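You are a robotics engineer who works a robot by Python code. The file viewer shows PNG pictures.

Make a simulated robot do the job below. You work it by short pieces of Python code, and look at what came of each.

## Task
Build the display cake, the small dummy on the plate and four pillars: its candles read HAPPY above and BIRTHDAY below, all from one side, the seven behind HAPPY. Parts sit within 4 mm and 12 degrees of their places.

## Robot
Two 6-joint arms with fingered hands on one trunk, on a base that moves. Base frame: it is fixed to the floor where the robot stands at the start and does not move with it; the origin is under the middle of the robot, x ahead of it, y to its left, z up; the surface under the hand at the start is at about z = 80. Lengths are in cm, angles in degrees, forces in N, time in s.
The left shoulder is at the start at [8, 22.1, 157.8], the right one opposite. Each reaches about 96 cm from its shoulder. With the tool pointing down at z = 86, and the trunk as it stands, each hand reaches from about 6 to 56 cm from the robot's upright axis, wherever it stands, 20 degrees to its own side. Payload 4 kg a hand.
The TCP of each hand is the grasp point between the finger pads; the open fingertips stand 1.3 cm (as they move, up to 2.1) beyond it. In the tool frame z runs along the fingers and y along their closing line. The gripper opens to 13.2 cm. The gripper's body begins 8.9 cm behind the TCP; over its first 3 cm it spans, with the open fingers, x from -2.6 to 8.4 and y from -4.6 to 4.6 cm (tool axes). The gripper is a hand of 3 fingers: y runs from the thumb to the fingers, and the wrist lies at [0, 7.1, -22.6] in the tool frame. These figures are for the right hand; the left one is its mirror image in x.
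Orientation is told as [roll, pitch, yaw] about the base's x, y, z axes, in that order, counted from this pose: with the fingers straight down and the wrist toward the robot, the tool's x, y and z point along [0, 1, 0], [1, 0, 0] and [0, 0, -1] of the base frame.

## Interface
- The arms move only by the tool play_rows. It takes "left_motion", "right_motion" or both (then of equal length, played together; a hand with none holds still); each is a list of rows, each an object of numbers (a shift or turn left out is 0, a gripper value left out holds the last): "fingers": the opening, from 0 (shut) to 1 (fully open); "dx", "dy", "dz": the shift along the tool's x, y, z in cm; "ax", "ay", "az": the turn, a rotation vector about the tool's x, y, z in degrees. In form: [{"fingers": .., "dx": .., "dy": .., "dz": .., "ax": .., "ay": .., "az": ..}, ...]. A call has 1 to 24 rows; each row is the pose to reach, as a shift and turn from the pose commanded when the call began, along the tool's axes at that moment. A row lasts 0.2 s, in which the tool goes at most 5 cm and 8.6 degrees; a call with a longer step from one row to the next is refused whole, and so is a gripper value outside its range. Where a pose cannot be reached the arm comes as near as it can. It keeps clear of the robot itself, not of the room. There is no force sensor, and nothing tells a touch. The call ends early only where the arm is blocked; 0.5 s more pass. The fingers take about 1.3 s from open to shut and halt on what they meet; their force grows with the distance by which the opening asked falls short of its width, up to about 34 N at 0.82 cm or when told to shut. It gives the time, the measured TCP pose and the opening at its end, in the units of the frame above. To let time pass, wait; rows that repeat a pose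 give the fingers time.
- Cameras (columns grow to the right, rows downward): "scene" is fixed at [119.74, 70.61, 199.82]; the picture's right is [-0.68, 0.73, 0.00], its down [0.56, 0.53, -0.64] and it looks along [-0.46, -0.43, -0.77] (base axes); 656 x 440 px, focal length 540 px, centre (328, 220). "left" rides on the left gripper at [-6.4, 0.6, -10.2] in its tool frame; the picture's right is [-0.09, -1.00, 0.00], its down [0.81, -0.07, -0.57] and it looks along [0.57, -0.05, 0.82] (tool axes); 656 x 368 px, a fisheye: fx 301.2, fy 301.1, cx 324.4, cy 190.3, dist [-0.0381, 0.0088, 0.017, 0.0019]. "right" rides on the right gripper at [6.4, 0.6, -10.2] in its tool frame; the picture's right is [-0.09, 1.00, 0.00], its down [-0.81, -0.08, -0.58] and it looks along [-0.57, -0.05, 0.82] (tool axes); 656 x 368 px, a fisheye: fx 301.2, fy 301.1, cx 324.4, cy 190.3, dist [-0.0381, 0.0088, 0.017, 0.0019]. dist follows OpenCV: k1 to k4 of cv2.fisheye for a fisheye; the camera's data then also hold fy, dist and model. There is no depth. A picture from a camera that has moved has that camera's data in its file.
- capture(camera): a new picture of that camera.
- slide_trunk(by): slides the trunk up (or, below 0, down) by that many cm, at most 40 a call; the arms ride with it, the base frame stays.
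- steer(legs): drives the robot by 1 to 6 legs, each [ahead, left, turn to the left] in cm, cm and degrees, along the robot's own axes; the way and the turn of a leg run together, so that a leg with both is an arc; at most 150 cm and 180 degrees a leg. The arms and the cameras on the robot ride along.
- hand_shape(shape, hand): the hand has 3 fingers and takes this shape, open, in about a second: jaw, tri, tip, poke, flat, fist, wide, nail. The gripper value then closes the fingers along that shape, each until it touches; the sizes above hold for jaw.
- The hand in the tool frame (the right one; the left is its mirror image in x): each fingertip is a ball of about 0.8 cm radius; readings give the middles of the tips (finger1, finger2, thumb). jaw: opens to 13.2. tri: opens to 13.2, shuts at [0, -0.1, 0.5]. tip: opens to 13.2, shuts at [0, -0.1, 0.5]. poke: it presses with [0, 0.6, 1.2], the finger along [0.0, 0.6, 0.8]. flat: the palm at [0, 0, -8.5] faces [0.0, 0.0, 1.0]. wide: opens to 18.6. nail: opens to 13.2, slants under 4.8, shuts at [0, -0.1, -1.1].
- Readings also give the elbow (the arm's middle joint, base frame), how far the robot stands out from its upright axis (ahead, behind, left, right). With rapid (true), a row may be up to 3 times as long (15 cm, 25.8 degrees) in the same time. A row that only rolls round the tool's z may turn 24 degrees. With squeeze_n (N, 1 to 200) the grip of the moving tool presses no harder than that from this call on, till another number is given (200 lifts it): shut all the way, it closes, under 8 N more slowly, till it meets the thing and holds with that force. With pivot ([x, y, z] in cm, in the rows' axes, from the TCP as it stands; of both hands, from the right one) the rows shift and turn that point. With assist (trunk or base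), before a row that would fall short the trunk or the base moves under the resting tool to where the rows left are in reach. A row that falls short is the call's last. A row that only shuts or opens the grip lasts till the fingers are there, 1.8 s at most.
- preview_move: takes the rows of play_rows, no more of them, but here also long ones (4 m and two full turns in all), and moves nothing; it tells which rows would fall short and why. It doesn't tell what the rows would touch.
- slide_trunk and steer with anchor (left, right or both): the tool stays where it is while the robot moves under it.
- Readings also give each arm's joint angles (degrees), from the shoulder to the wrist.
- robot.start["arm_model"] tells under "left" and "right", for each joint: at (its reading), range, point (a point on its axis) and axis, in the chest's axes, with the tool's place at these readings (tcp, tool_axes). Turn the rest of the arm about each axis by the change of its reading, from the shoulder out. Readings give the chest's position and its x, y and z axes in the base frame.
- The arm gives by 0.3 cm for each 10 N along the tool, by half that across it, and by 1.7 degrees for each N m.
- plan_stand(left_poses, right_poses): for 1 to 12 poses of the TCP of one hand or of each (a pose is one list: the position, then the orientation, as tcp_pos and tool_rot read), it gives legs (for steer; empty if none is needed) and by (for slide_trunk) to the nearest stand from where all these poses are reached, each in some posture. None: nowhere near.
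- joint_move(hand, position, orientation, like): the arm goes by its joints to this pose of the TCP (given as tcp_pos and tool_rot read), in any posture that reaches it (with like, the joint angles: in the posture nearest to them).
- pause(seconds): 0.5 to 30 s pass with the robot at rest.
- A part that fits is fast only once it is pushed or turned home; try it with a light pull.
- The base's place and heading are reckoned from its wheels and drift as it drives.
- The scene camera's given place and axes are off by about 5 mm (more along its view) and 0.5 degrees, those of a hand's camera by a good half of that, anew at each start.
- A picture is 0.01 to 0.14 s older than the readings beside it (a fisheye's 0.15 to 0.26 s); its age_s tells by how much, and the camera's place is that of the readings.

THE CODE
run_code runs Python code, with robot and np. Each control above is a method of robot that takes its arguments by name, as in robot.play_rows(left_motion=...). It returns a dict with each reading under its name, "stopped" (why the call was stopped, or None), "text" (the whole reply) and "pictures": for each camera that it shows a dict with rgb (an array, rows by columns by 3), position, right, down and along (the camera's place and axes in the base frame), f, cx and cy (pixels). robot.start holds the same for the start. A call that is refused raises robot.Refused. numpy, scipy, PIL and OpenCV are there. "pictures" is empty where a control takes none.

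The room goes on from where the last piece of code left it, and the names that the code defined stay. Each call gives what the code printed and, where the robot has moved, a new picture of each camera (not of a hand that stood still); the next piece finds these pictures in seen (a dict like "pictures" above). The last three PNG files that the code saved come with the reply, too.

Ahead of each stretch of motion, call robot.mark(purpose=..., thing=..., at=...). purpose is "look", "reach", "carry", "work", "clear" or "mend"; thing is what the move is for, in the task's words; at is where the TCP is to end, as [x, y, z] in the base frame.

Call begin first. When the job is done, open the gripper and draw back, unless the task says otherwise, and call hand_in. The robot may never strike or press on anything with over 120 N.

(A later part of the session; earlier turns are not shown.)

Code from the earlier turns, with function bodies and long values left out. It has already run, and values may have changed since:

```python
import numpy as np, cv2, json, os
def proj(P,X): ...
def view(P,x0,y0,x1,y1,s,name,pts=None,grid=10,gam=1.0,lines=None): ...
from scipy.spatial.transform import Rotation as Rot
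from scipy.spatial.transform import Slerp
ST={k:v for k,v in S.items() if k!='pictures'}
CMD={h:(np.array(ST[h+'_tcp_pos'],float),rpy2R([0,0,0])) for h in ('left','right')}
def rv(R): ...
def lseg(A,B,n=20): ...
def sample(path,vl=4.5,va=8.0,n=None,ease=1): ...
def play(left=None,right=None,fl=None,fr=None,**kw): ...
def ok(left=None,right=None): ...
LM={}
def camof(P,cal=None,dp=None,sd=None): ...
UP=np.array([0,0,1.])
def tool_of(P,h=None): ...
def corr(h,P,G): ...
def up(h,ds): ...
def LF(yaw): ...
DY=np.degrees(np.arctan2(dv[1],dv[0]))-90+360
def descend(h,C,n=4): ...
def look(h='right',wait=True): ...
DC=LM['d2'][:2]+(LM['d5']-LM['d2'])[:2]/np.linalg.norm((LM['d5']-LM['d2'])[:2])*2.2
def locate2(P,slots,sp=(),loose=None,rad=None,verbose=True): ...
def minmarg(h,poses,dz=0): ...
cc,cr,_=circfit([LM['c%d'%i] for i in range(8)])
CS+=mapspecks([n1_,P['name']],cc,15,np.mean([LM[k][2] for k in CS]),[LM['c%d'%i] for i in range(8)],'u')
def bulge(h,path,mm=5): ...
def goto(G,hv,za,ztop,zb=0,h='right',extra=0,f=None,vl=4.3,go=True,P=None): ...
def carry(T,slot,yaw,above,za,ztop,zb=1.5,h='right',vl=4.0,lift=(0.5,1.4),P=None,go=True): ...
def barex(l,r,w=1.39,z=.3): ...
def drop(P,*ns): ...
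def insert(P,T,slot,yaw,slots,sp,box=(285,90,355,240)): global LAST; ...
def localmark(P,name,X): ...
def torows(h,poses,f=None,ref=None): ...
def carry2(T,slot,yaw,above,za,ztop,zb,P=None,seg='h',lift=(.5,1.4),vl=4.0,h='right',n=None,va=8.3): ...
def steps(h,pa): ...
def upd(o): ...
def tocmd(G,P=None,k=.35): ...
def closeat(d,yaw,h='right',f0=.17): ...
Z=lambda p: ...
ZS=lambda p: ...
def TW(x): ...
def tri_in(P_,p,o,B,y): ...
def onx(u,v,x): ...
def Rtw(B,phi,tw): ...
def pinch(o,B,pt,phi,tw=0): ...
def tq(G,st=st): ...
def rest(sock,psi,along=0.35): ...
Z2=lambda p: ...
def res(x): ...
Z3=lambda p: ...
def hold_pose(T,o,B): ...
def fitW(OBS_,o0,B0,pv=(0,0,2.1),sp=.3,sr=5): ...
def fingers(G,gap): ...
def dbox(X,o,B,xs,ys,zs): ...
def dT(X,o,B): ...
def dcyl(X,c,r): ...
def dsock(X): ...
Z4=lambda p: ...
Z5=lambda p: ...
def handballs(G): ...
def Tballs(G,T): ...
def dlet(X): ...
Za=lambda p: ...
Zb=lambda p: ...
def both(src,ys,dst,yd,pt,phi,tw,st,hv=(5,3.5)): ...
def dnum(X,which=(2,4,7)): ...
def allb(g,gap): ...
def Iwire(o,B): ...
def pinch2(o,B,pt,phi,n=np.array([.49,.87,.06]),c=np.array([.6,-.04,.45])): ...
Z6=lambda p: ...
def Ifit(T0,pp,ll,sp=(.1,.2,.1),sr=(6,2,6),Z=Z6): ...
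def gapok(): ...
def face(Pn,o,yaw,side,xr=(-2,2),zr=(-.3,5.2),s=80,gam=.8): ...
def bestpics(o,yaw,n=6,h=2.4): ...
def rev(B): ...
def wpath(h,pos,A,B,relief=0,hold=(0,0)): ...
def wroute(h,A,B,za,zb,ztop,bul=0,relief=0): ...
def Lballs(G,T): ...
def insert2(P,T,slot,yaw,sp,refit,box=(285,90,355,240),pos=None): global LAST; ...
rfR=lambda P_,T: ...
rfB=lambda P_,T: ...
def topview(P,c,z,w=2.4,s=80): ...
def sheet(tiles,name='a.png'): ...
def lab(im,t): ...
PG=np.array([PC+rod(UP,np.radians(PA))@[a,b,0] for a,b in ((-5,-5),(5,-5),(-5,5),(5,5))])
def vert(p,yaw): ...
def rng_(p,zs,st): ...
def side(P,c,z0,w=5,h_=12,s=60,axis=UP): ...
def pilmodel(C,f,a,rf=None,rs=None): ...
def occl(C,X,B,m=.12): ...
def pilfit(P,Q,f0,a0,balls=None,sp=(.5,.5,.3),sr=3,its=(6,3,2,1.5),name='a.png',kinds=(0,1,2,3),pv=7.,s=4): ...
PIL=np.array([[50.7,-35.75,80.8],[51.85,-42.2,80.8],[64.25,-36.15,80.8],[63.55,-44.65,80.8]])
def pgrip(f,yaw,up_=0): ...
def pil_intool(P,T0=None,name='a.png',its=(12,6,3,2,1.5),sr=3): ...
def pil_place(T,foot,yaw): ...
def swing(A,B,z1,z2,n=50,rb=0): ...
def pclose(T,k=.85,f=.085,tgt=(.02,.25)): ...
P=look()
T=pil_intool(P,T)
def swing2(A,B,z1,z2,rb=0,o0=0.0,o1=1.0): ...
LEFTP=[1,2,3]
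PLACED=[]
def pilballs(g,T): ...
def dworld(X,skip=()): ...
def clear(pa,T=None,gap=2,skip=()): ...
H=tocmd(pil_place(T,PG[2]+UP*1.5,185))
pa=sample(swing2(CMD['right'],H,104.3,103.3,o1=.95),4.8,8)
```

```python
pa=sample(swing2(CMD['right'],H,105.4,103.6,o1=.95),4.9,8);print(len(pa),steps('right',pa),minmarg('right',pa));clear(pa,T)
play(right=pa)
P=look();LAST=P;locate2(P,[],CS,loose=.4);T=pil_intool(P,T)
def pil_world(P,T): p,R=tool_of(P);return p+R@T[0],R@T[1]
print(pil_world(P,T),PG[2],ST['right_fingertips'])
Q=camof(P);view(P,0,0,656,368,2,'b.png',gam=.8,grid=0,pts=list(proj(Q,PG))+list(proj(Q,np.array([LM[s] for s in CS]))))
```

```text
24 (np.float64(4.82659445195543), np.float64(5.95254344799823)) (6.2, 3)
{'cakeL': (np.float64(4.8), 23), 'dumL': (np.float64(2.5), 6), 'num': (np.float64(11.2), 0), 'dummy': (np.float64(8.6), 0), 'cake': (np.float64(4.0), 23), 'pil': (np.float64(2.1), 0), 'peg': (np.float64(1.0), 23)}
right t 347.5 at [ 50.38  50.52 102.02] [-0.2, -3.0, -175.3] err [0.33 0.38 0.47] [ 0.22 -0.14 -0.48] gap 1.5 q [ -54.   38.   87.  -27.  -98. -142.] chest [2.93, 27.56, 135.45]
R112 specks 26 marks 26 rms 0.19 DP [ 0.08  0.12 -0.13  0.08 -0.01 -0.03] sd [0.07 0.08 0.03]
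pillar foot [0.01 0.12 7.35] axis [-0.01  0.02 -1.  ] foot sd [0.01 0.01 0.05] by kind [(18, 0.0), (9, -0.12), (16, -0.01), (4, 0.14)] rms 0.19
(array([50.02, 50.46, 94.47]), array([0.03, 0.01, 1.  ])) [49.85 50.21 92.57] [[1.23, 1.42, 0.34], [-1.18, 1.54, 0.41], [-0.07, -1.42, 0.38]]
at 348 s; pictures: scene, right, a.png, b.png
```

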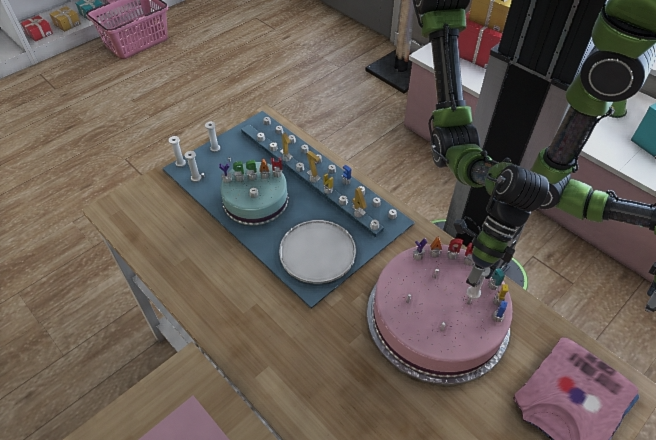

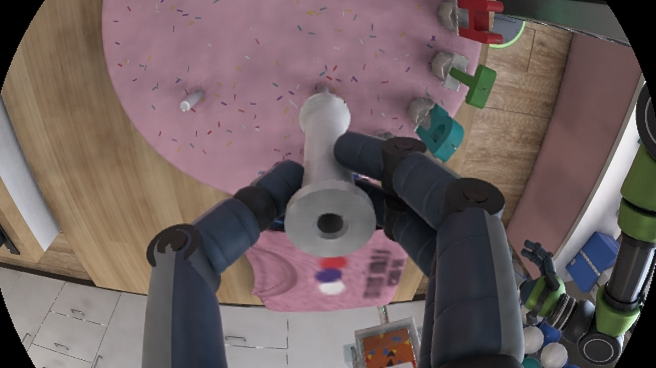

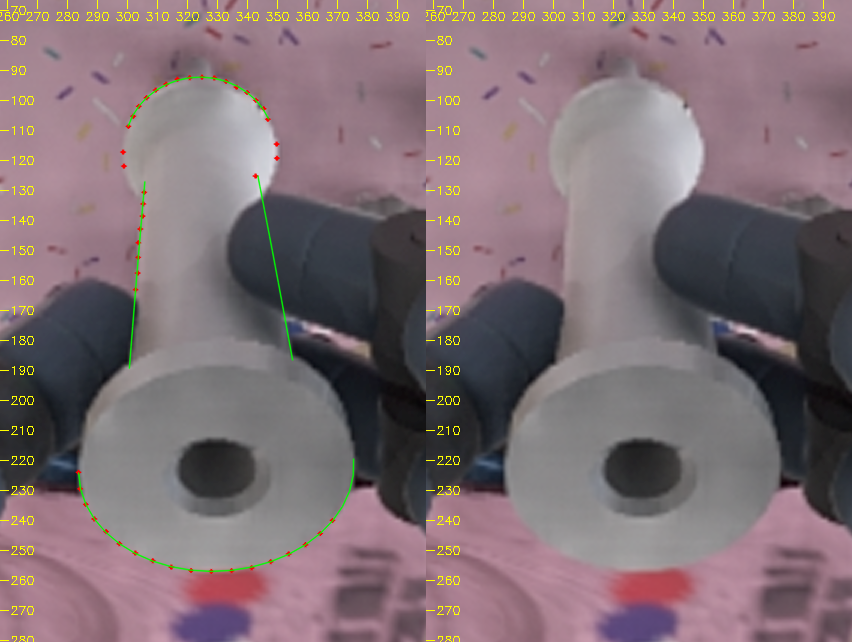

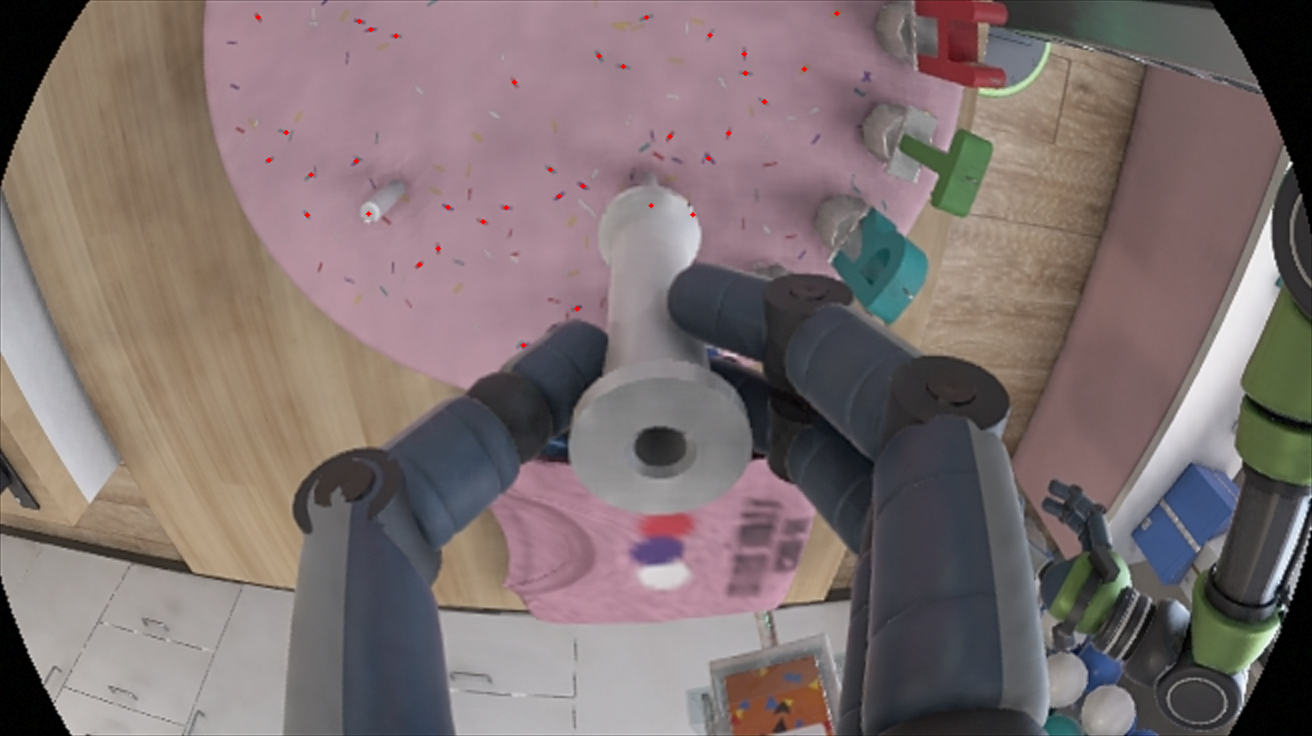

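```python
def pil_aim(P,T,i,above,yaw=185,k=1.):
    C=corr('right',P,pil_place(T,PG[i]+UP*above,yaw));A=CMD['right'];print('move',C[0]-A[0],rv(C[1]@A[1].T))
    L=lseg(A,C,30);out=[]
    for t in (1/3,2/3,1):
        s=min(1,t*1.4);out.append((A[0]+(C[0]-A[0])*[s,s,t*t*(3-2*t)],L[int(round(s*30))][1]))
    play(right=out)
def pil_check(T,i,name='a.png',loose=.3):
    global P,LAST
    P=look();LAST=P;locate2(P,[],CS,loose=loose);T=pil_intool(P,T,its=(6,3,2,1.5),name=name);f,a=pil_world(P,T);print('foot-peg',f-PG[i],'axis',a.round(3),'gap',ST['right_finger_gap']);return T,f-PG[i],a
pil_aim(P,T,2,.35)
T,e,a=pil_check(T,2)
```

```text
move [-0.42 -0.31 -1.54] [ 0.44 -1.93  0.3 ]
right t 348.9 at [ 49.84  50.19 100.38] [-0.3, -1.3, -174.7] err [0.21 0.36 0.37] [ 0.03  0.1  -0.18] gap 1.5 q [ -54.   35.   89.  -28.  -95. -142.] chest [2.91, 27.56, 135.45]
R113 specks 25 marks 25 rms 0.18 DP [-0.    0.14 -0.16 -0.08 -0.02 -0.01] sd [0.06 0.07 0.03]
pillar foot [0.   0.11 7.33] axis [-0.01  0.02 -1.  ] foot sd [0.01 0.01 0.05] by kind [(18, -0.0), (8, -0.12), (16, -0.01), (4, 0.2)] rms 0.18
foot-peg [-0.16 -0.01  0.2 ] axis [0. 0. 1.] gap 1.5
at 349 s; pictures: scene, right, a.png
```

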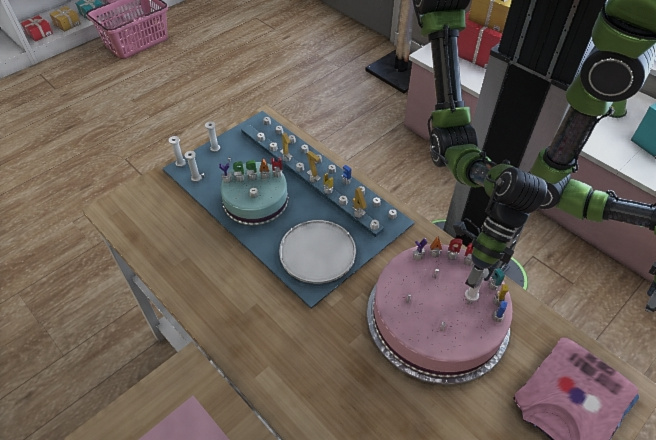

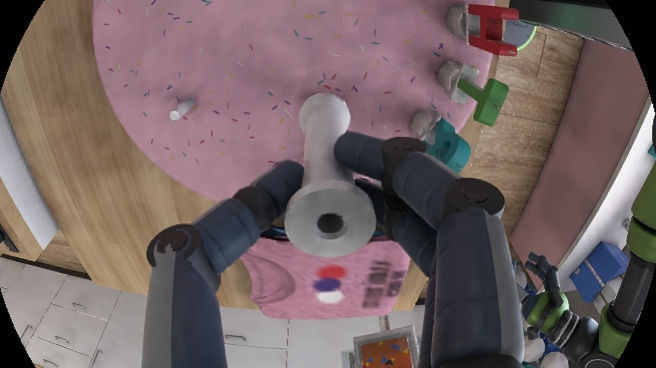

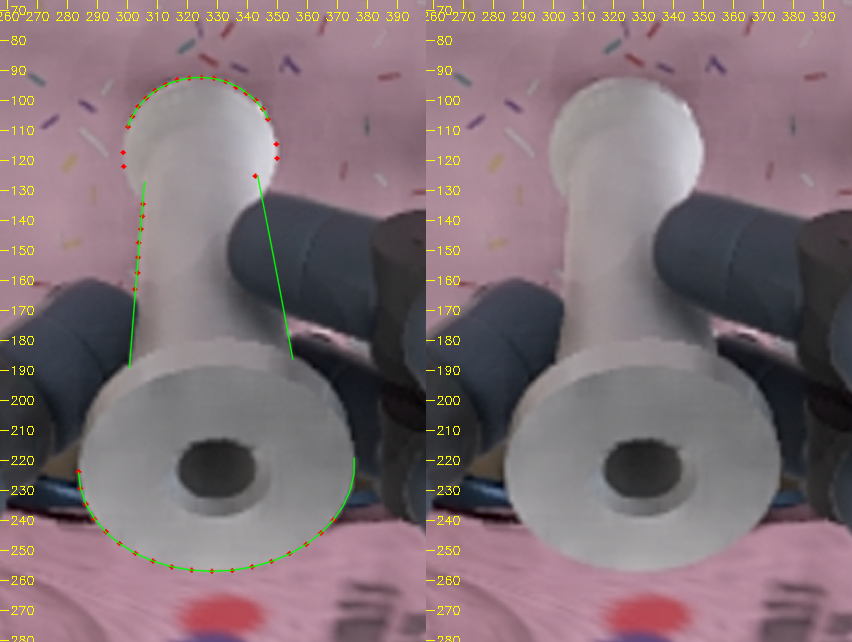

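```python
def pfeed(d,ds):
    p,R=CMD['right'];c=p+np.r_[d[:2],0];play(right=[(c-UP*x,R) for x in ds])
pfeed(-.8*e,(0,.25,.6,1.1))
T,e,a=pil_check(T,2)
```

```text
right t 350.6 at [49.77 50.08 99.11] [-0.3, -1.3, -174.7] err [0.01 0.24 0.2 ] [ 0.03  0.1  -0.18] gap 1.5 q [ -54.   34.   89.  -28.  -94. -141.] chest [2.92, 27.55, 135.45]
R114 specks 25 marks 25 rms 0.14 DP [ 0.05  0.1  -0.08 -0.04  0.06 -0.05] sd [0.05 0.06 0.03]
pillar foot [-0.03 -0.03  7.37] axis [-0.01  0.04 -1.  ] foot sd [0.02 0.01 0.05] by kind [(18, -0.01), (8, -0.18), (16, -0.01), (4, 0.02)] rms 0.27
foot-peg [-0.04 -0.02 -0.98] axis [-0.02  0.    1.  ] gap 1.51
at 351 s; pictures: scene, right, a.png
```

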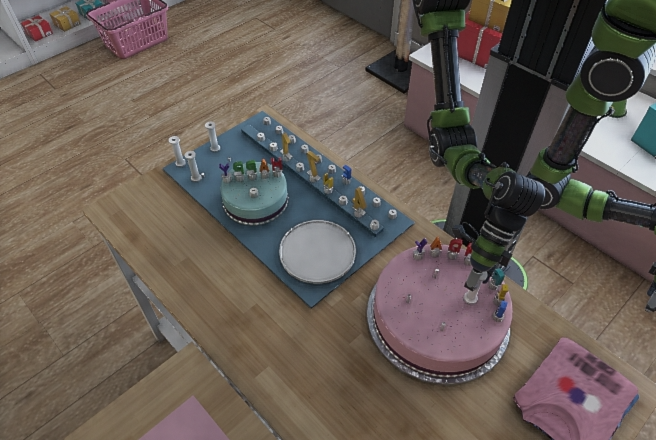

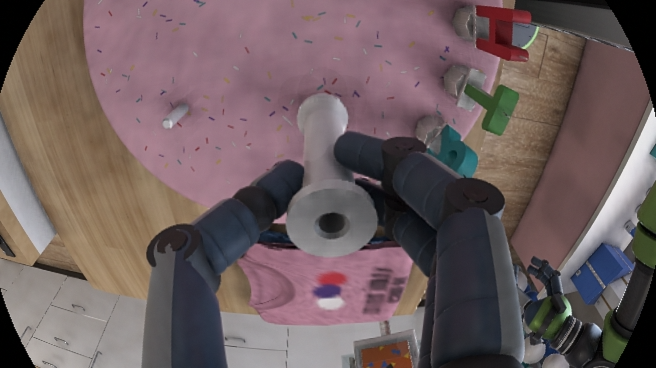

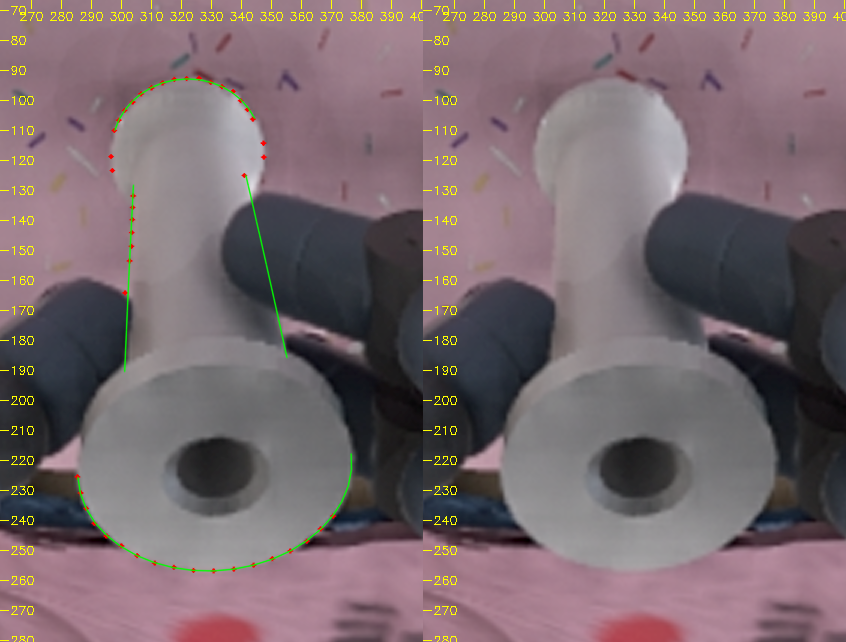

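```python
def phome(e,a,thing,extra=.1):
    d=PG[0][2]+e[2]-89.65+extra
    pfeed(-a*6.3,(d*.3,d*.65,d*.92,d))
    robot.mark(purpose='clear',thing=thing,at=[float(x) for x in CMD['right'][0]+UP*5])
    play(right=up('right',[0,0]),fr=[.2,.33])
phome(e,a,'first pillar')
T1,e,a=pil_check(T,2)
```

```text
right t 352.4 at [49.93 50.07 97.25] [-0.3, -1.3, -174.7] err [0.06 0.24 0.38] [ 0.03  0.1  -0.18] gap 1.51 q [ -54.   33.   87.  -28.  -91. -140.] chest [2.89, 27.56, 135.45]
right t 353.9 at [49.99 50.12 97.11] [-0.3, -1.3, -174.7] err [0.12 0.29 0.24] [ 0.03  0.1  -0.18] gap 4.46 q [ -54.   33.   87.  -28.  -91. -140.] chest [2.91, 27.55, 135.45]
R115 specks 23 marks 23 rms 0.16 DP [ 0.04  0.14 -0.15 -0.07 -0.03 -0.04] sd [0.04 0.05 0.02]
pillar foot [-0.17  0.12  7.2 ] axis [ 0.01  0.02 -1.  ] foot sd [0.01 0.01 0.02] by kind [(22, -0.03), (21, 0.01), (16, 0.06), (4, 0.13)] rms 0.26
foot-peg [ 0.02  0.08 -2.91] axis [ 0.   -0.02  1.  ] gap 4.46
at 354 s; pictures: scene, right, a.png
```

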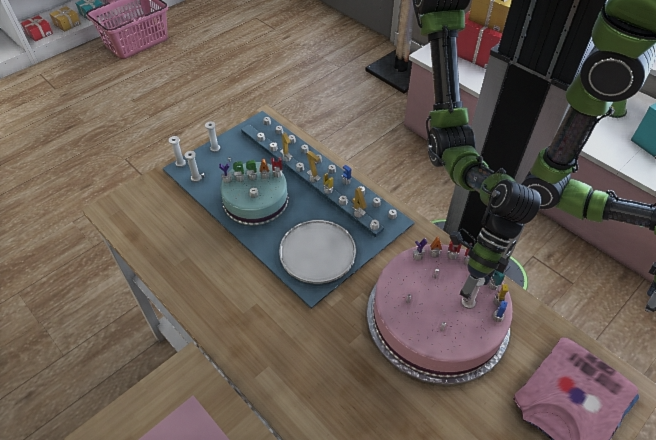

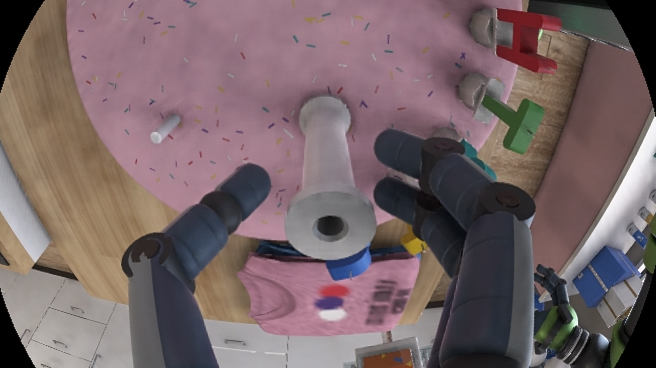

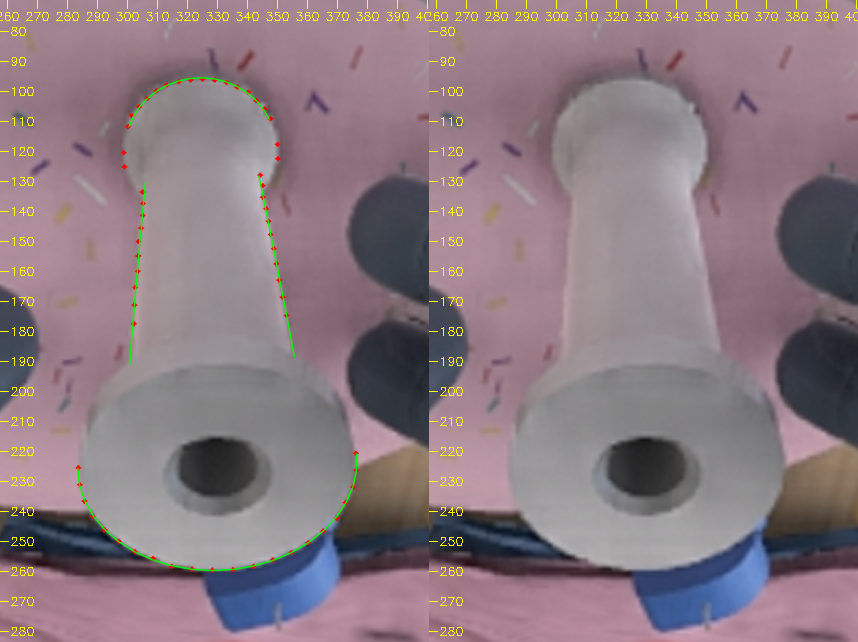

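```python
PLACED.append(2)
T0=(np.array([0,.04,7.4]),np.array([0,.035,-1.])/np.hypot(.035,1))
PIL[1]=[52.03,-42.3,80.8];PIL[3]=[63.65,-44.85,80.8];PIL[2]=[64.35,-36.25,80.8]
HB={}
def to_pillar(i,yaw,thing,z1=103.,z2=99.,go=True,rb=0,hv=5.3):
    G=pil_place(T0,PIL[i],yaw);H=(G[0]+UP*hv+[.05,-.1,-.1],G[1])
    pa=sample(swing2(CMD['right'],H,z1,z2,rb=rb,o0=.05,o1=.95),4.9,8);print(len(pa),steps('right',pa),minmarg('right',pa));clear(pa,None,5.0)
    if go and ok(right=pa):
        robot.mark(purpose='reach',thing=thing,at=[float(x) for x in G[0]])
        play(right=pa,fr=[.33,.33,.33,.35,.37,.39])
    return pa
pa=to_pillar(1,90,'second pillar',103.5,99,go=False)
```

```text
25 (np.float64(4.715013926687622), np.float64(4.420225139933978)) (17.4, 2)
{'cakeL': (np.float64(3.3), 0), 'dumL': (np.float64(4.1), 19), 'num': (np.float64(16.7), 24), 'dummy': (np.float64(10.7), 19), 'cake': (np.float64(6.8), 0), 'pil': (np.float64(0.4), 1), 'peg': (np.float64(7.0), 0)}
at 354 s; pictures: none, as the robot has not moved
```

```python
def to_pillar(i,yaw,thing,z1=103.,z2=99.,go=True,rb=0,hv=5.3):
    G=pil_place(T0,PIL[i],yaw);H=(G[0]+UP*hv+[.05,-.1,-.1],G[1]);A=CMD['right'];A1=(A[0]+UP*3.8,A[1])
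    pa=up('right',(1.2,3.8))+sample(swing2(A1,H,z1,z2,rb=rb,o0=.02,o1=.95),4.9,8);print(len(pa),steps('right',pa),minmarg('right',pa));clear(pa,None,5.0)
    if go and ok(right=pa):
        robot.mark(purpose='reach',thing=thing,at=[float(x) for x in G[0]])
        play(right=pa,fr=[.39])
    return pa
def pil_find(i,name='a.png'):
    global P,LAST
    P=look();LAST=P
    f,a=pilfit(P,camof(P),PIL[i],UP,sr=.3,its=(12,6,3,2,1.5),balls=fingers(tool_of(P),5.2),name=name);return f
pa=to_pillar(1,90,'second pillar',103.5,99)
f=pil_find(1)
```

```text
26 (np.float64(4.764128969787637), np.float64(4.463621459680856)) (17.4, 3)
{'cakeL': (np.float64(3.1), 0), 'dumL': (np.float64(4.1), 20), 'num': (np.float64(16.7), 25), 'dummy': (np.float64(10.7), 20), 'cake': (np.float64(6.4), 0), 'pil': (np.float64(1.0), 0), 'peg': (np.float64(6.8), 0)}
right 26 rows (17.4, 3) every row is in reach
right t 361.6 at [ 52.02 -42.2   93.53] [-0.2, -2.2, 89.8] err [-0.06  0.5   0.14] [ 0.2  -0.2  -0.21] gap 5.16 q [  44.   36.   76.  -26.  -84. -138.] chest [2.93, 27.07, 135.55]
pillar foot [ 52.04 -42.17  80.82] axis [-0.  0.  1.] foot sd [0.02 0.01 0.05] by kind [(22, -0.0), (12, -0.01), (16, 0.01), (4, 0.0)] rms 0.21
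at 362 s; pictures: scene, right, a.png
```

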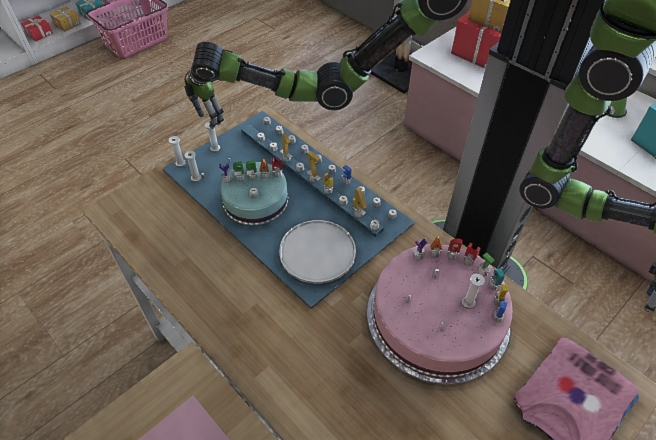

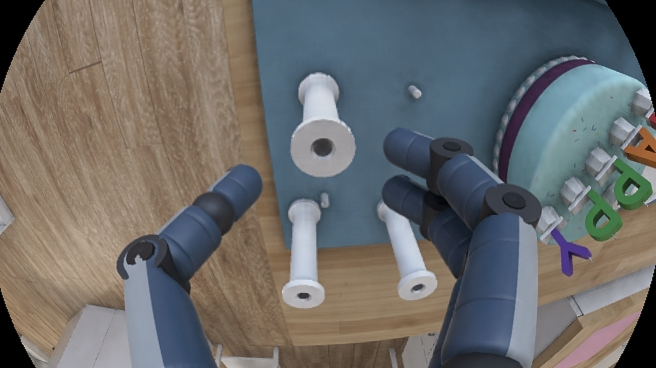

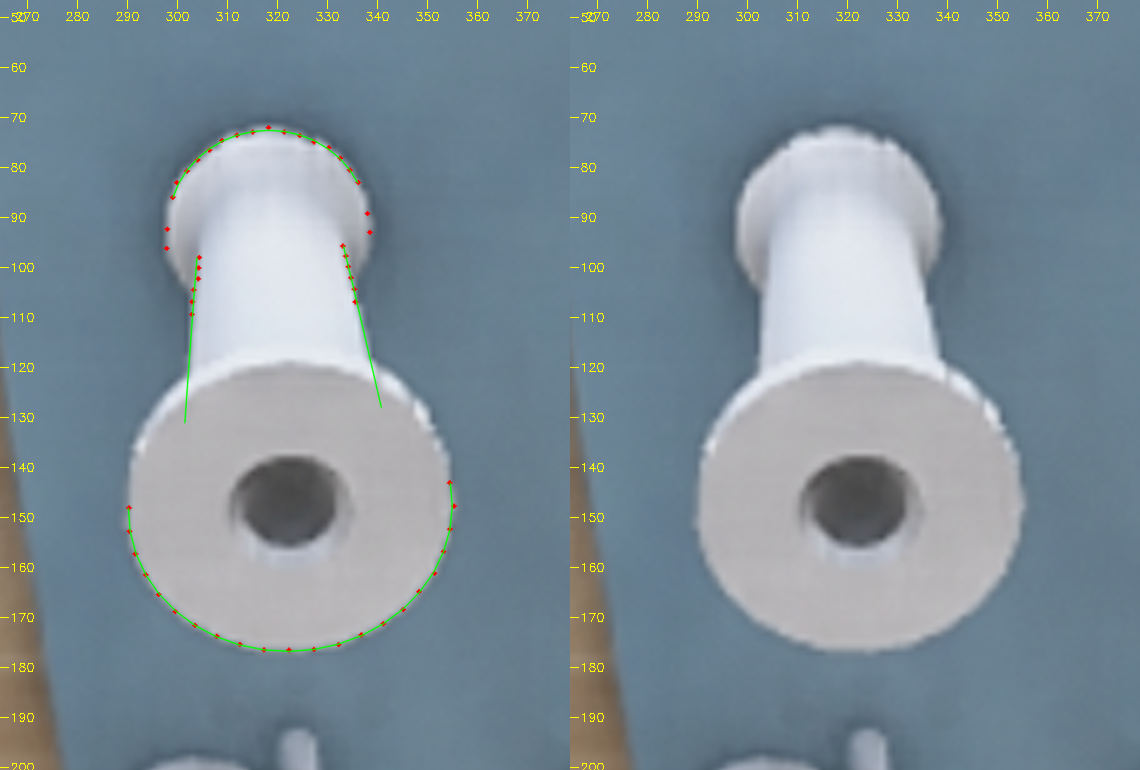

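```python
def pil_take(f,yaw):
    global P,LAST
    C=corr('right',P,pil_place(T0,f,yaw));print('move',C[0]-CMD['right'][0])
    play(right=descend('right',C)[:5],fr=[.39,.39,.39,.3,.23])
    P=look();LAST=P;T=pil_intool(P,T0,name=None)
    c=T[0]+T[1]*(T[0][2]-.4);print('shaft at',c)
    if np.linalg.norm(c[:2]-[0,.28])>.6: return None
    p,R=CMD['right'];C=(p+R@[.75*(c[0]-.0),.75*(c[1]-.28),0],R)
    play(right=[C]*3,fr=[.18,.15,.085],squeeze_n=12)
    P=look();LAST=P;T=pil_intool(P,T0);print(ST['right_fingertips'],ST['right_finger_gap']);return T
T=pil_take(f,90)
```

```text
move [-0.09 -0.14 -5.17]
right t 363.6 at [ 51.83 -42.37  88.18] [0.0, -1.6, 89.9] err [-0.16  0.47 -0.05] [-0.17 -0.15 -0.27] gap 3.29 q [  44.   34.   70.  -27.  -77. -135.] chest [2.92, 27.07, 135.55]
pillar foot [-0.01  0.18  7.47] axis [-0.01  0.03 -1.  ] foot sd [0.01 0.01 0.03] by kind [(18, 0.0), (22, -0.13), (16, 0.0), (4, 0.06)] rms 0.27
shaft at [-0.06  0.38  0.4 ]
right t 366.1 at [ 51.82 -42.35  88.18] [0.0, -1.7, 89.9] err [-0.21  0.42 -0.05] [-0.07 -0.15 -0.27] gap 1.57 q [  44.   34.   70.  -27.  -77. -135.] chest [2.92, 27.07, 135.55]
pillar foot [-0.08  0.06  7.36] axis [ 0.    0.03 -1.  ] foot sd [0.02 0.01 0.05] by kind [(17, -0.0), (11, -0.26), (16, -0.01), (4, 0.01)] rms 0.27
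[[1.23, 1.42, 0.56], [-1.22, 1.43, 0.43], [-0.01, -1.32, 0.27]] 1.56
at 367 s; pictures: scene, right, a.png
```

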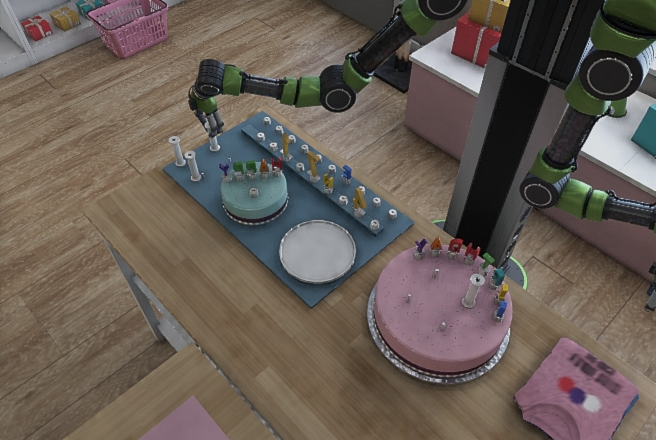

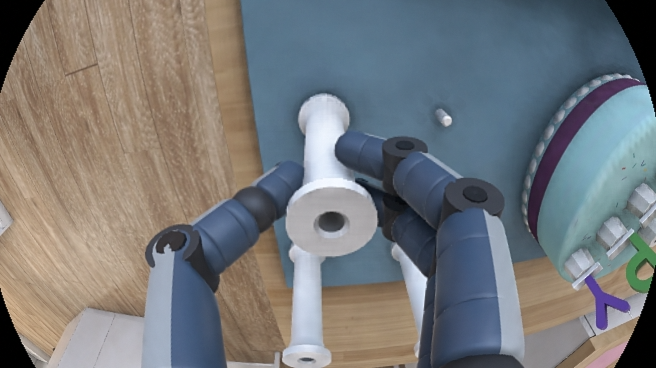

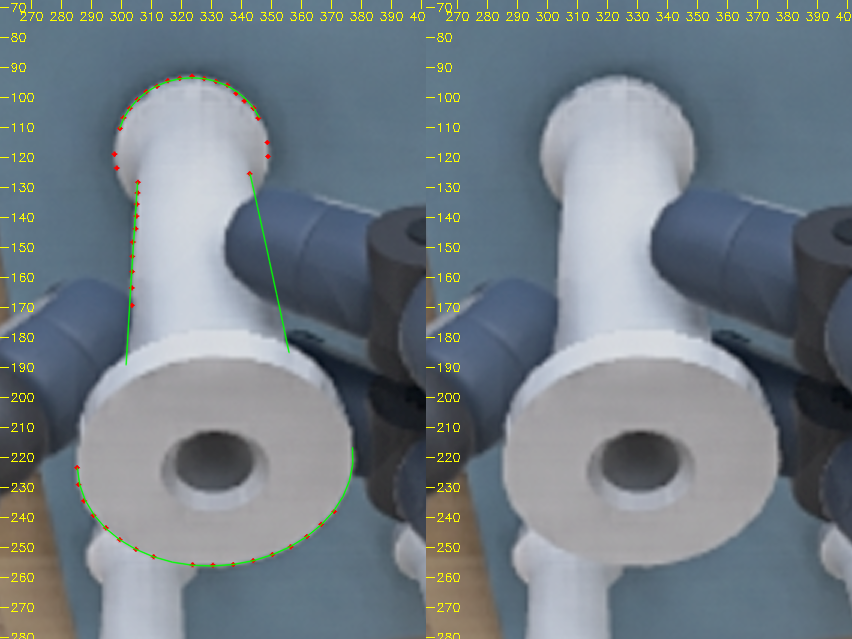

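```python
def pil_carry(T,j,i,thing,yaw=185,z1=105.4,z2=103.6,rb=0,lift=(.5,1.4,2.6),check=False,go=True,bias=(-.15,-.25,-.35)):
    global P,LAST
    G=pil_place(T,PG[i]+UP*1.5,yaw);H=(G[0]+bias,G[1]);A=CMD['right'];A1=(A[0]+UP*lift[-1],A[1])
    if j in LEFTP: LEFTP.remove(j)
    p1=up('right',lift);p2=sample(swing2(A1,H,z1,z2,rb=rb,o1=.95),4.9,8);pa=p1+p2;print(len(pa),steps('right',pa),minmarg('right',pa));clear(pa,T)
    if not go or not ok(right=pa): return None
    robot.mark(purpose='carry',thing=thing,at=[float(x) for x in pil_place(T,np.r_[PG[i][:2],89.65],yaw)[0]])
    if check:
        play(right=p1);P=look();LAST=P;T2=pil_intool(P,T,name='b.png')
        if np.linalg.norm(T2[0]-T[0])>.45: print('shifted');return T2
        play(right=p2)
    else: play(right=pa)
    return pil_check(T,i,loose=.4)[0]
pil_carry(T,1,3,'second pillar',go=False)
```

```text
28 (np.float64(4.865691194599894), np.float64(4.159349111285129)) (18.3, 6)
{'cakeL': (np.float64(10.5), 27), 'dumL': (np.float64(3.9), 10), 'num': (np.float64(16.7), 0), 'dummy': (np.float64(9.5), 11), 'cake': (np.float64(3.5), 27), 'pil': (np.float64(5.3), 27), 'peg': (np.float64(0.6), 27)}
at 367 s; pictures: none, as the robot has not moved
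```

```python
T=pil_carry(T,1,3,'second pillar',rb=-5,check=True)
```

```text
27 (np.float64(4.886320806674367), np.float64(4.340190376993188)) (17.4, 8)
{'cakeL': (np.float64(10.5), 26), 'dumL': (np.float64(2.5), 10), 'num': (np.float64(16.7), 0), 'dummy': (np.float64(9.1), 12), 'cake': (np.float64(3.5), 26), 'pil': (np.float64(5.3), 26), 'peg': (np.float64(0.6), 26)}
right 27 rows (17.4, 8) every row is in reach
right t 367.8 at [ 51.84 -42.33  90.85] [0.0, -1.6, 89.9] err [-0.19  0.44  0.02] [-0.17 -0.15 -0.27] gap 1.56 q [  44.   35.   73.  -27.  -80. -136.] chest [2.93, 27.06, 135.55]
pillar foot [-0.09 -0.05  7.36] axis [ 0.    0.04 -1.  ] foot sd [0.02 0.01 0.06] by kind [(17, 0.0), (11, -0.12), (16, 0.0), (4, 0.18)] rms 0.26
right t 374.4 at [ 60.15  49.66 101.56] [0.4, -1.5, -175.2] err [0.18 0.26 0.49] [-0.17 -0.24 -0.19] gap 1.52 q [ -46.   46.   71.  -24.  -87. -145.] chest [3.1, 27.42, 135.41]
R120 specks 16 marks 16 rms 0.17 DP [-0.    0.1  -0.17  0.04 -0.09 -0.01] sd [0.08 0.11 0.04]
pillar foot [-0.    0.05  7.41] axis [-0.02  0.02 -1.  ] foot sd [0.01 0.01 0.04] by kind [(18, -0.0), (10, -0.09), (16, 0.02), (4, 0.18)] rms 0.19
foot-peg [ 0.22 -0.09  1.33] axis [0.   0.03 1.  ] gap 1.52
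at 375 s; pictures: scene, right, b.png, a.png
```

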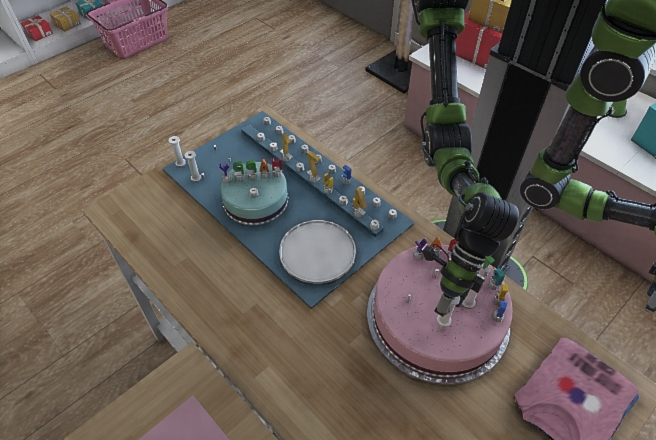

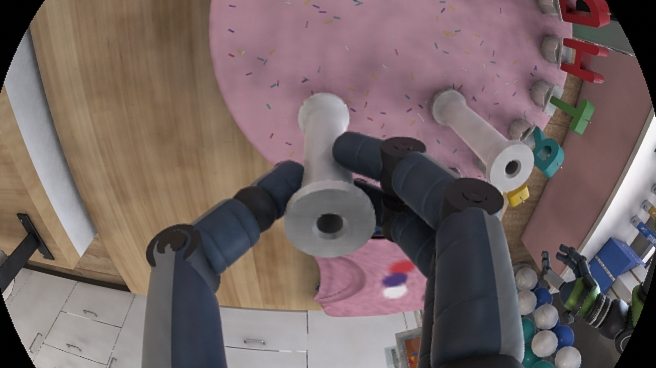

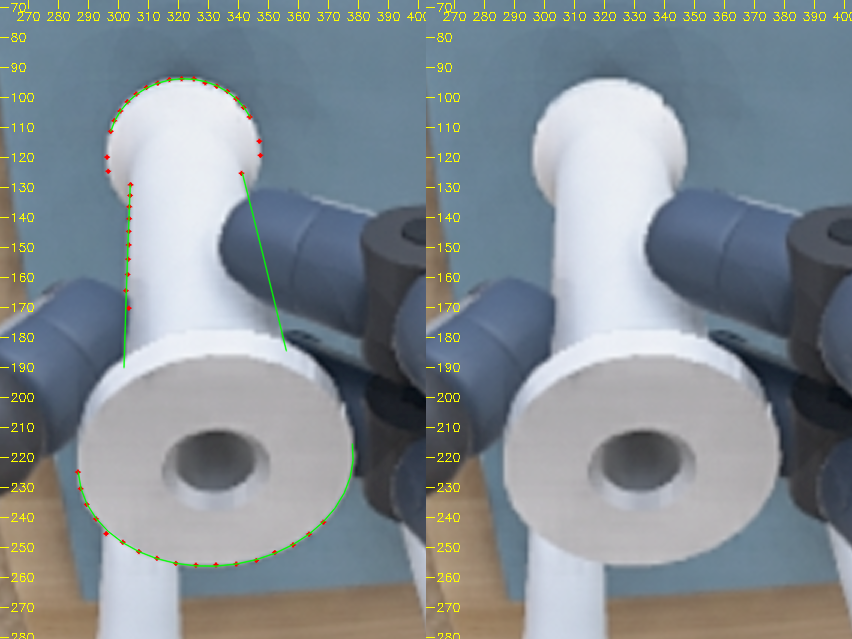

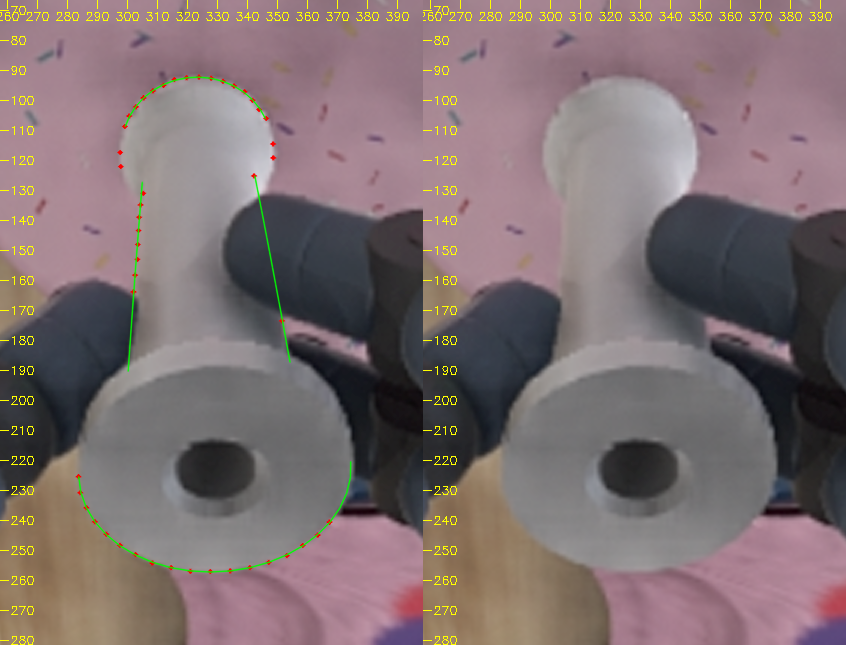

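```python
pil_aim(P,T,3,.4)
T,e,a=pil_check(T,3,name=None)
if np.linalg.norm(e[:2])<.35 and e[2]>.03:
    pfeed(-.8*e,(0,.25,.6,1.2))
    T,e,a=pil_check(T,3)
```

```text
move [-0.24 -0.1  -0.93] [ 1.46 -0.14  0.15]
right t 375.8 at [ 59.95  49.43 100.45] [-1.1, -1.2, -175.1] err [0.22 0.13 0.31] [-0.11 -0.27 -0.28] gap 1.52 q [ -46.   44.   73.  -23.  -86. -144.] chest [3.11, 27.43, 135.41]
R121 specks 19 marks 19 rms 0.19 DP [ 0.03  0.09 -0.15  0.03  0.02  0.02] sd [0.07 0.08 0.04]
pillar foot [0.01 0.06 7.39] axis [-0.02  0.02 -1.  ] foot sd [0.01 0.01 0.05] by kind [(18, -0.01), (9, -0.14), (16, -0.0), (4, 0.13)] rms 0.28
foot-peg [ 0.02 -0.15  0.26] axis [-0. -0.  1.] gap 1.52
right t 377.5 at [59.92 49.76 99.24] [-1.0, -1.2, -175.3] err [0.21 0.34 0.3 ] [-0.21 -0.28 -0.48] gap 1.52 q [ -46.   43.   72.  -24.  -84. -143.] chest [3.1, 27.43, 135.41]
R122 specks 18 marks 18 rms 0.19 DP [ 0.02  0.12 -0.07  0.04  0.02 -0.02] sd [0.06 0.08 0.04]
pillar foot [0.06 0.04 7.35] axis [-0.02  0.03 -1.  ] foot sd [0.01 0.01 0.05] by kind [(18, 0.01), (8, -0.08), (16, 0.04), (4, 0.11)] rms 0.3
foot-peg [-0.08  0.07 -0.83] axis [-0.01  0.    1.  ] gap 1.52
at 378 s; pictures: scene, right, a.png
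```

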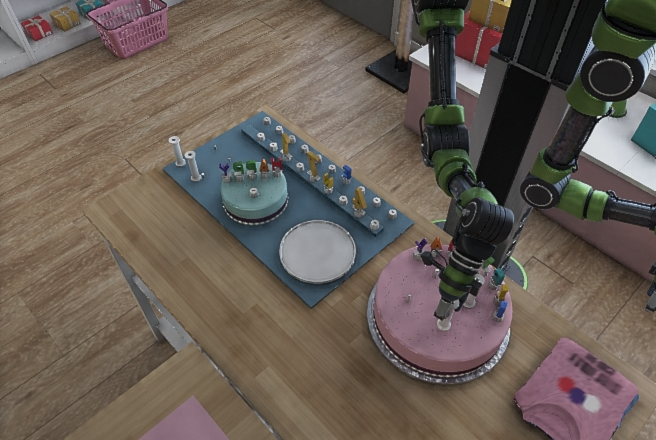

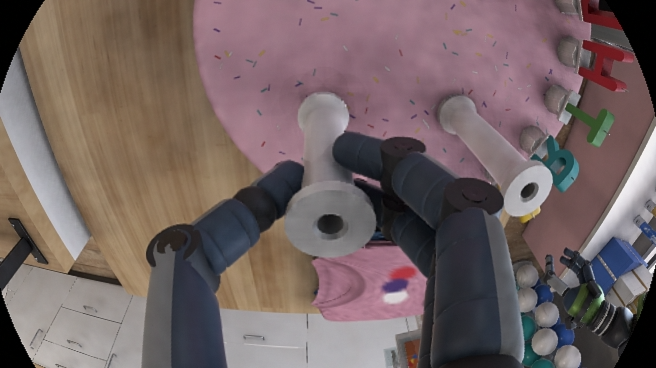

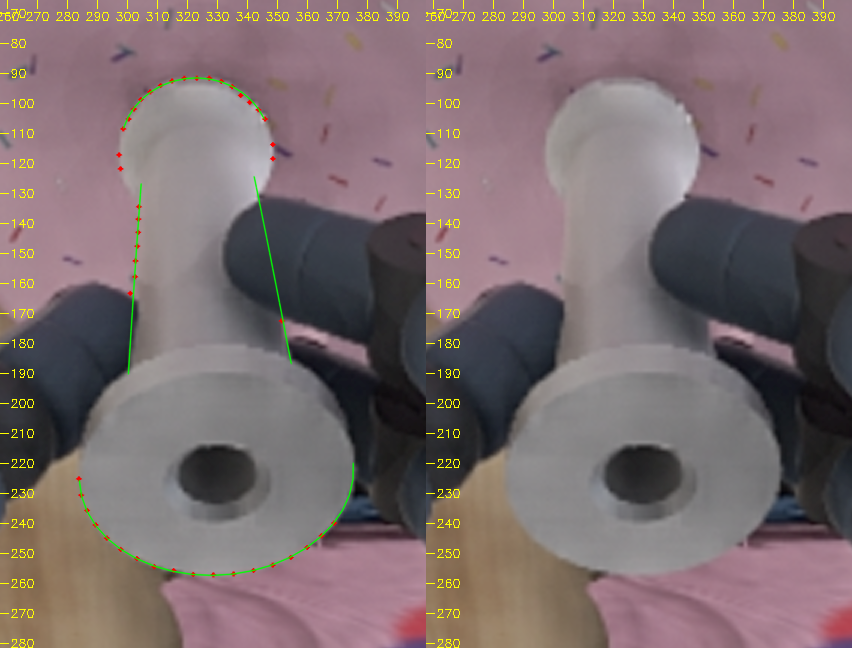

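```python
def phome(e,a,thing,extra=.05):
    d=PG[0][2]+e[2]-89.65+extra
    pfeed(-a*6.3-.5*e,(d*.3,d*.65,d*.92,d))
    robot.mark(purpose='clear',thing=thing,at=[float(x) for x in CMD['right'][0]+UP*5])
    play(right=up('right',[0,0]),fr=[.2,.37])
phome(e,a,'second pillar')
T1,e,a=pil_check(T,3)
pilfit(P,camof(P),np.r_[PG[2][:2],89.65],UP,sr=3,its=(6,3,2,1.5),balls=fingers(tool_of(P),4.9),name='b.png')
```

```text
right t 379.2 at [59.9  49.67 97.17] [-1.0, -1.2, -175.1] err [0.11 0.29 0.38] [-0.21 -0.28 -0.28] gap 1.52 q [ -46.   42.   70.  -24.  -82. -142.] chest [3.09, 27.42, 135.41]
right t 381.0 at [59.91 49.68 97.19] [-1.0, -1.2, -175.3] err [0.12 0.3  0.4 ] [-0.21 -0.28 -0.48] gap 4.77 q [ -46.   42.   70.  -24.  -82. -142.] chest [3.09, 27.43, 135.41]
R123 specks 16 marks 16 rms 0.19 DP [ 0.01  0.04 -0.21  0.1  -0.07  0.08] sd [0.05 0.07 0.03]
pillar foot [-0.08  0.07  7.35] axis [-0.    0.02 -1.  ] foot sd [0.01 0.01 0.02] by kind [(22, 0.0), (20, -0.06), (16, 0.04), (4, -0.12)] rms 0.34
foot-peg [-0.02  0.19 -2.99] axis [-0.   -0.02  1.  ] gap 4.79
pillar foot [49.56 50.38 89.56] axis [ 0.03 -0.02  1.  ] foot sd [0.04 0.03 0.09] by kind [(15, -0.01), (15, 0.13), (16, -0.01), (2, -0.56)] rms 0.33
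at 382 s; pictures: scene, right, a.png, b.png
```

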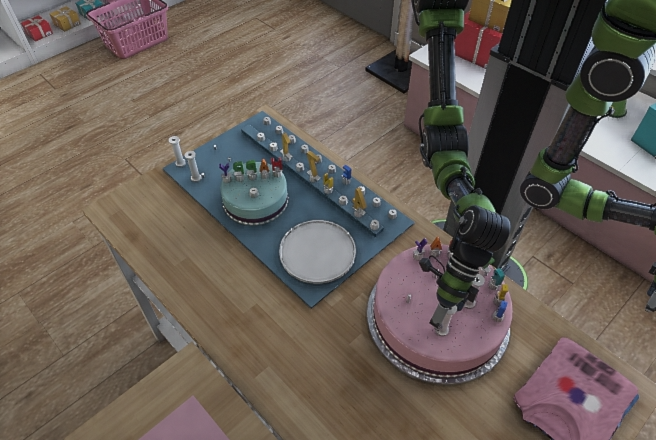

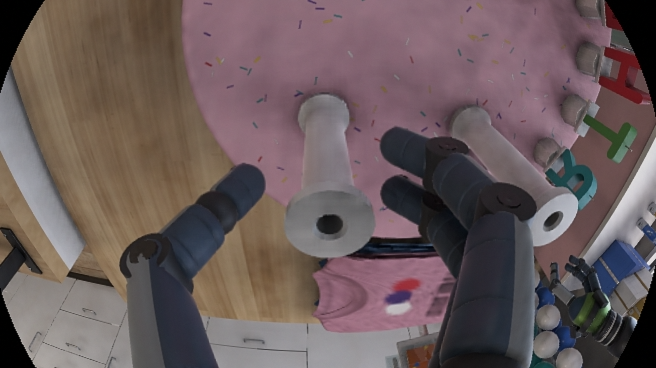

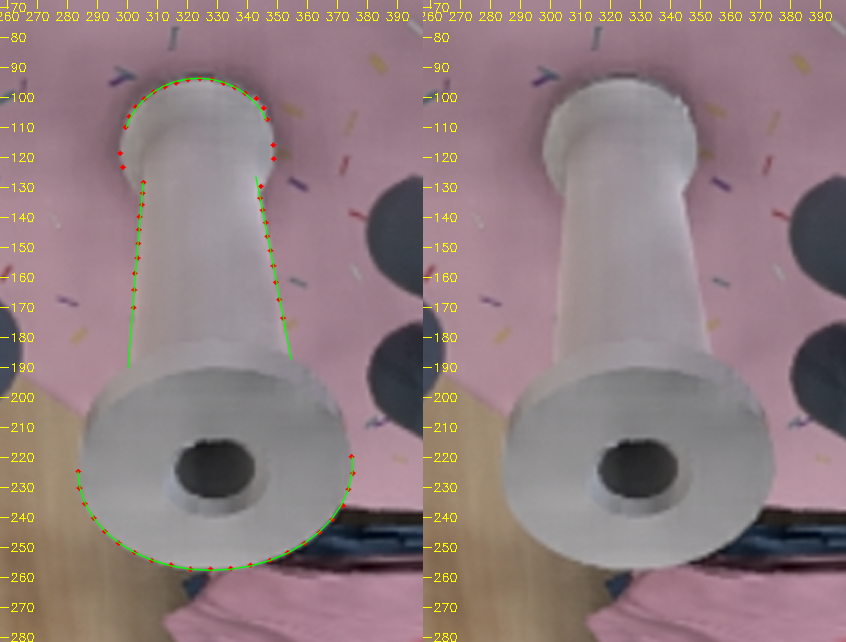

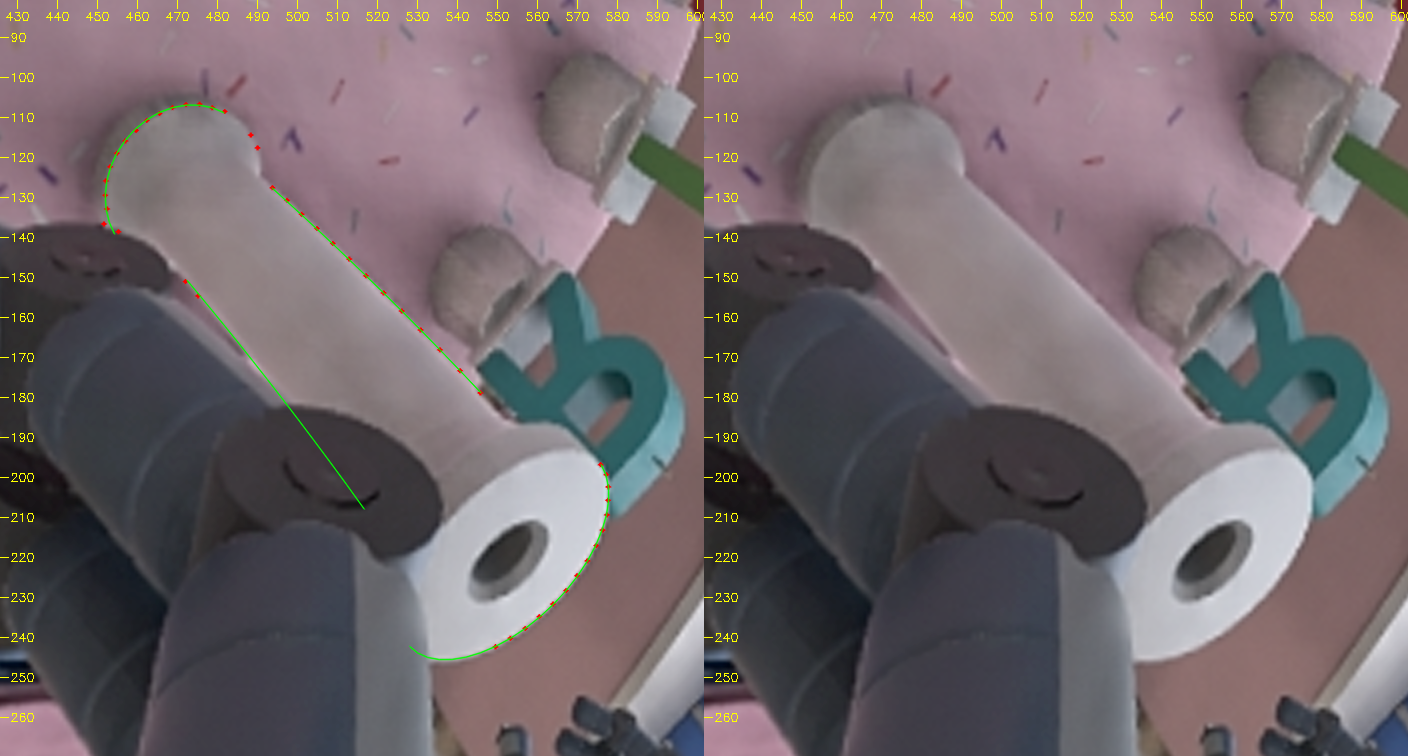

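```python
PLACED.append(3)
def to_pillar(i,yaw,thing,z1=103.,z2=99.,go=True,rb=0,hv=5.3):
    G=pil_place(T0,PIL[i],yaw);H=(G[0]+UP*hv+[.1,-.25,-.05],G[1]);A=CMD['right'];A1=(A[0]+UP*3.8,A[1])
    pa=up('right',(1.2,3.8))+sample(swing2(A1,H,z1,z2,rb=rb,o0=.02,o1=.95),4.9,8);print(len(pa),steps('right',pa),minmarg('right',pa));clear(pa,None,5.0)
    if go and ok(right=pa):
        robot.mark(purpose='reach',thing=thing,at=[float(x) for x in G[0]])
        play(right=pa,fr=[.39])
    return pa
pa=to_pillar(2,100,'third pillar',103,98.5,rb=-7)
f=pil_find(2)
```

```text
23 (np.float64(4.660405843051203), np.float64(4.578433682579948)) (19.1, 22)
{'cakeL': (np.float64(8.2), 0), 'dumL': (np.float64(3.9), 19), 'num': (np.float64(22.0), 22), 'dummy': (np.float64(9.0), 22), 'cake': (np.float64(6.3), 0), 'pil': (np.float64(0.9), 0), 'peg': (np.float64(8.4), 0)}
right 23 rows (19.1, 22) every row is in reach
right t 387.3 at [ 64.53 -36.41  93.82] [0.0, -2.0, 99.7] err [0.03 0.38 0.38] [-0.  -0.  -0.3] gap 5.07 q [  33.   46.   59.  -27.  -78. -134.] chest [2.98, 27.12, 135.39]
pillar foot [ 64.25 -36.12  80.92] axis [-0. -0.  1.] foot sd [0.01 0.01 0.05] by kind [(22, -0.0), (10, -0.12), (16, 0.01), (4, 0.07)] rms 0.21
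at 388 s; pictures: scene, right, a.png
```

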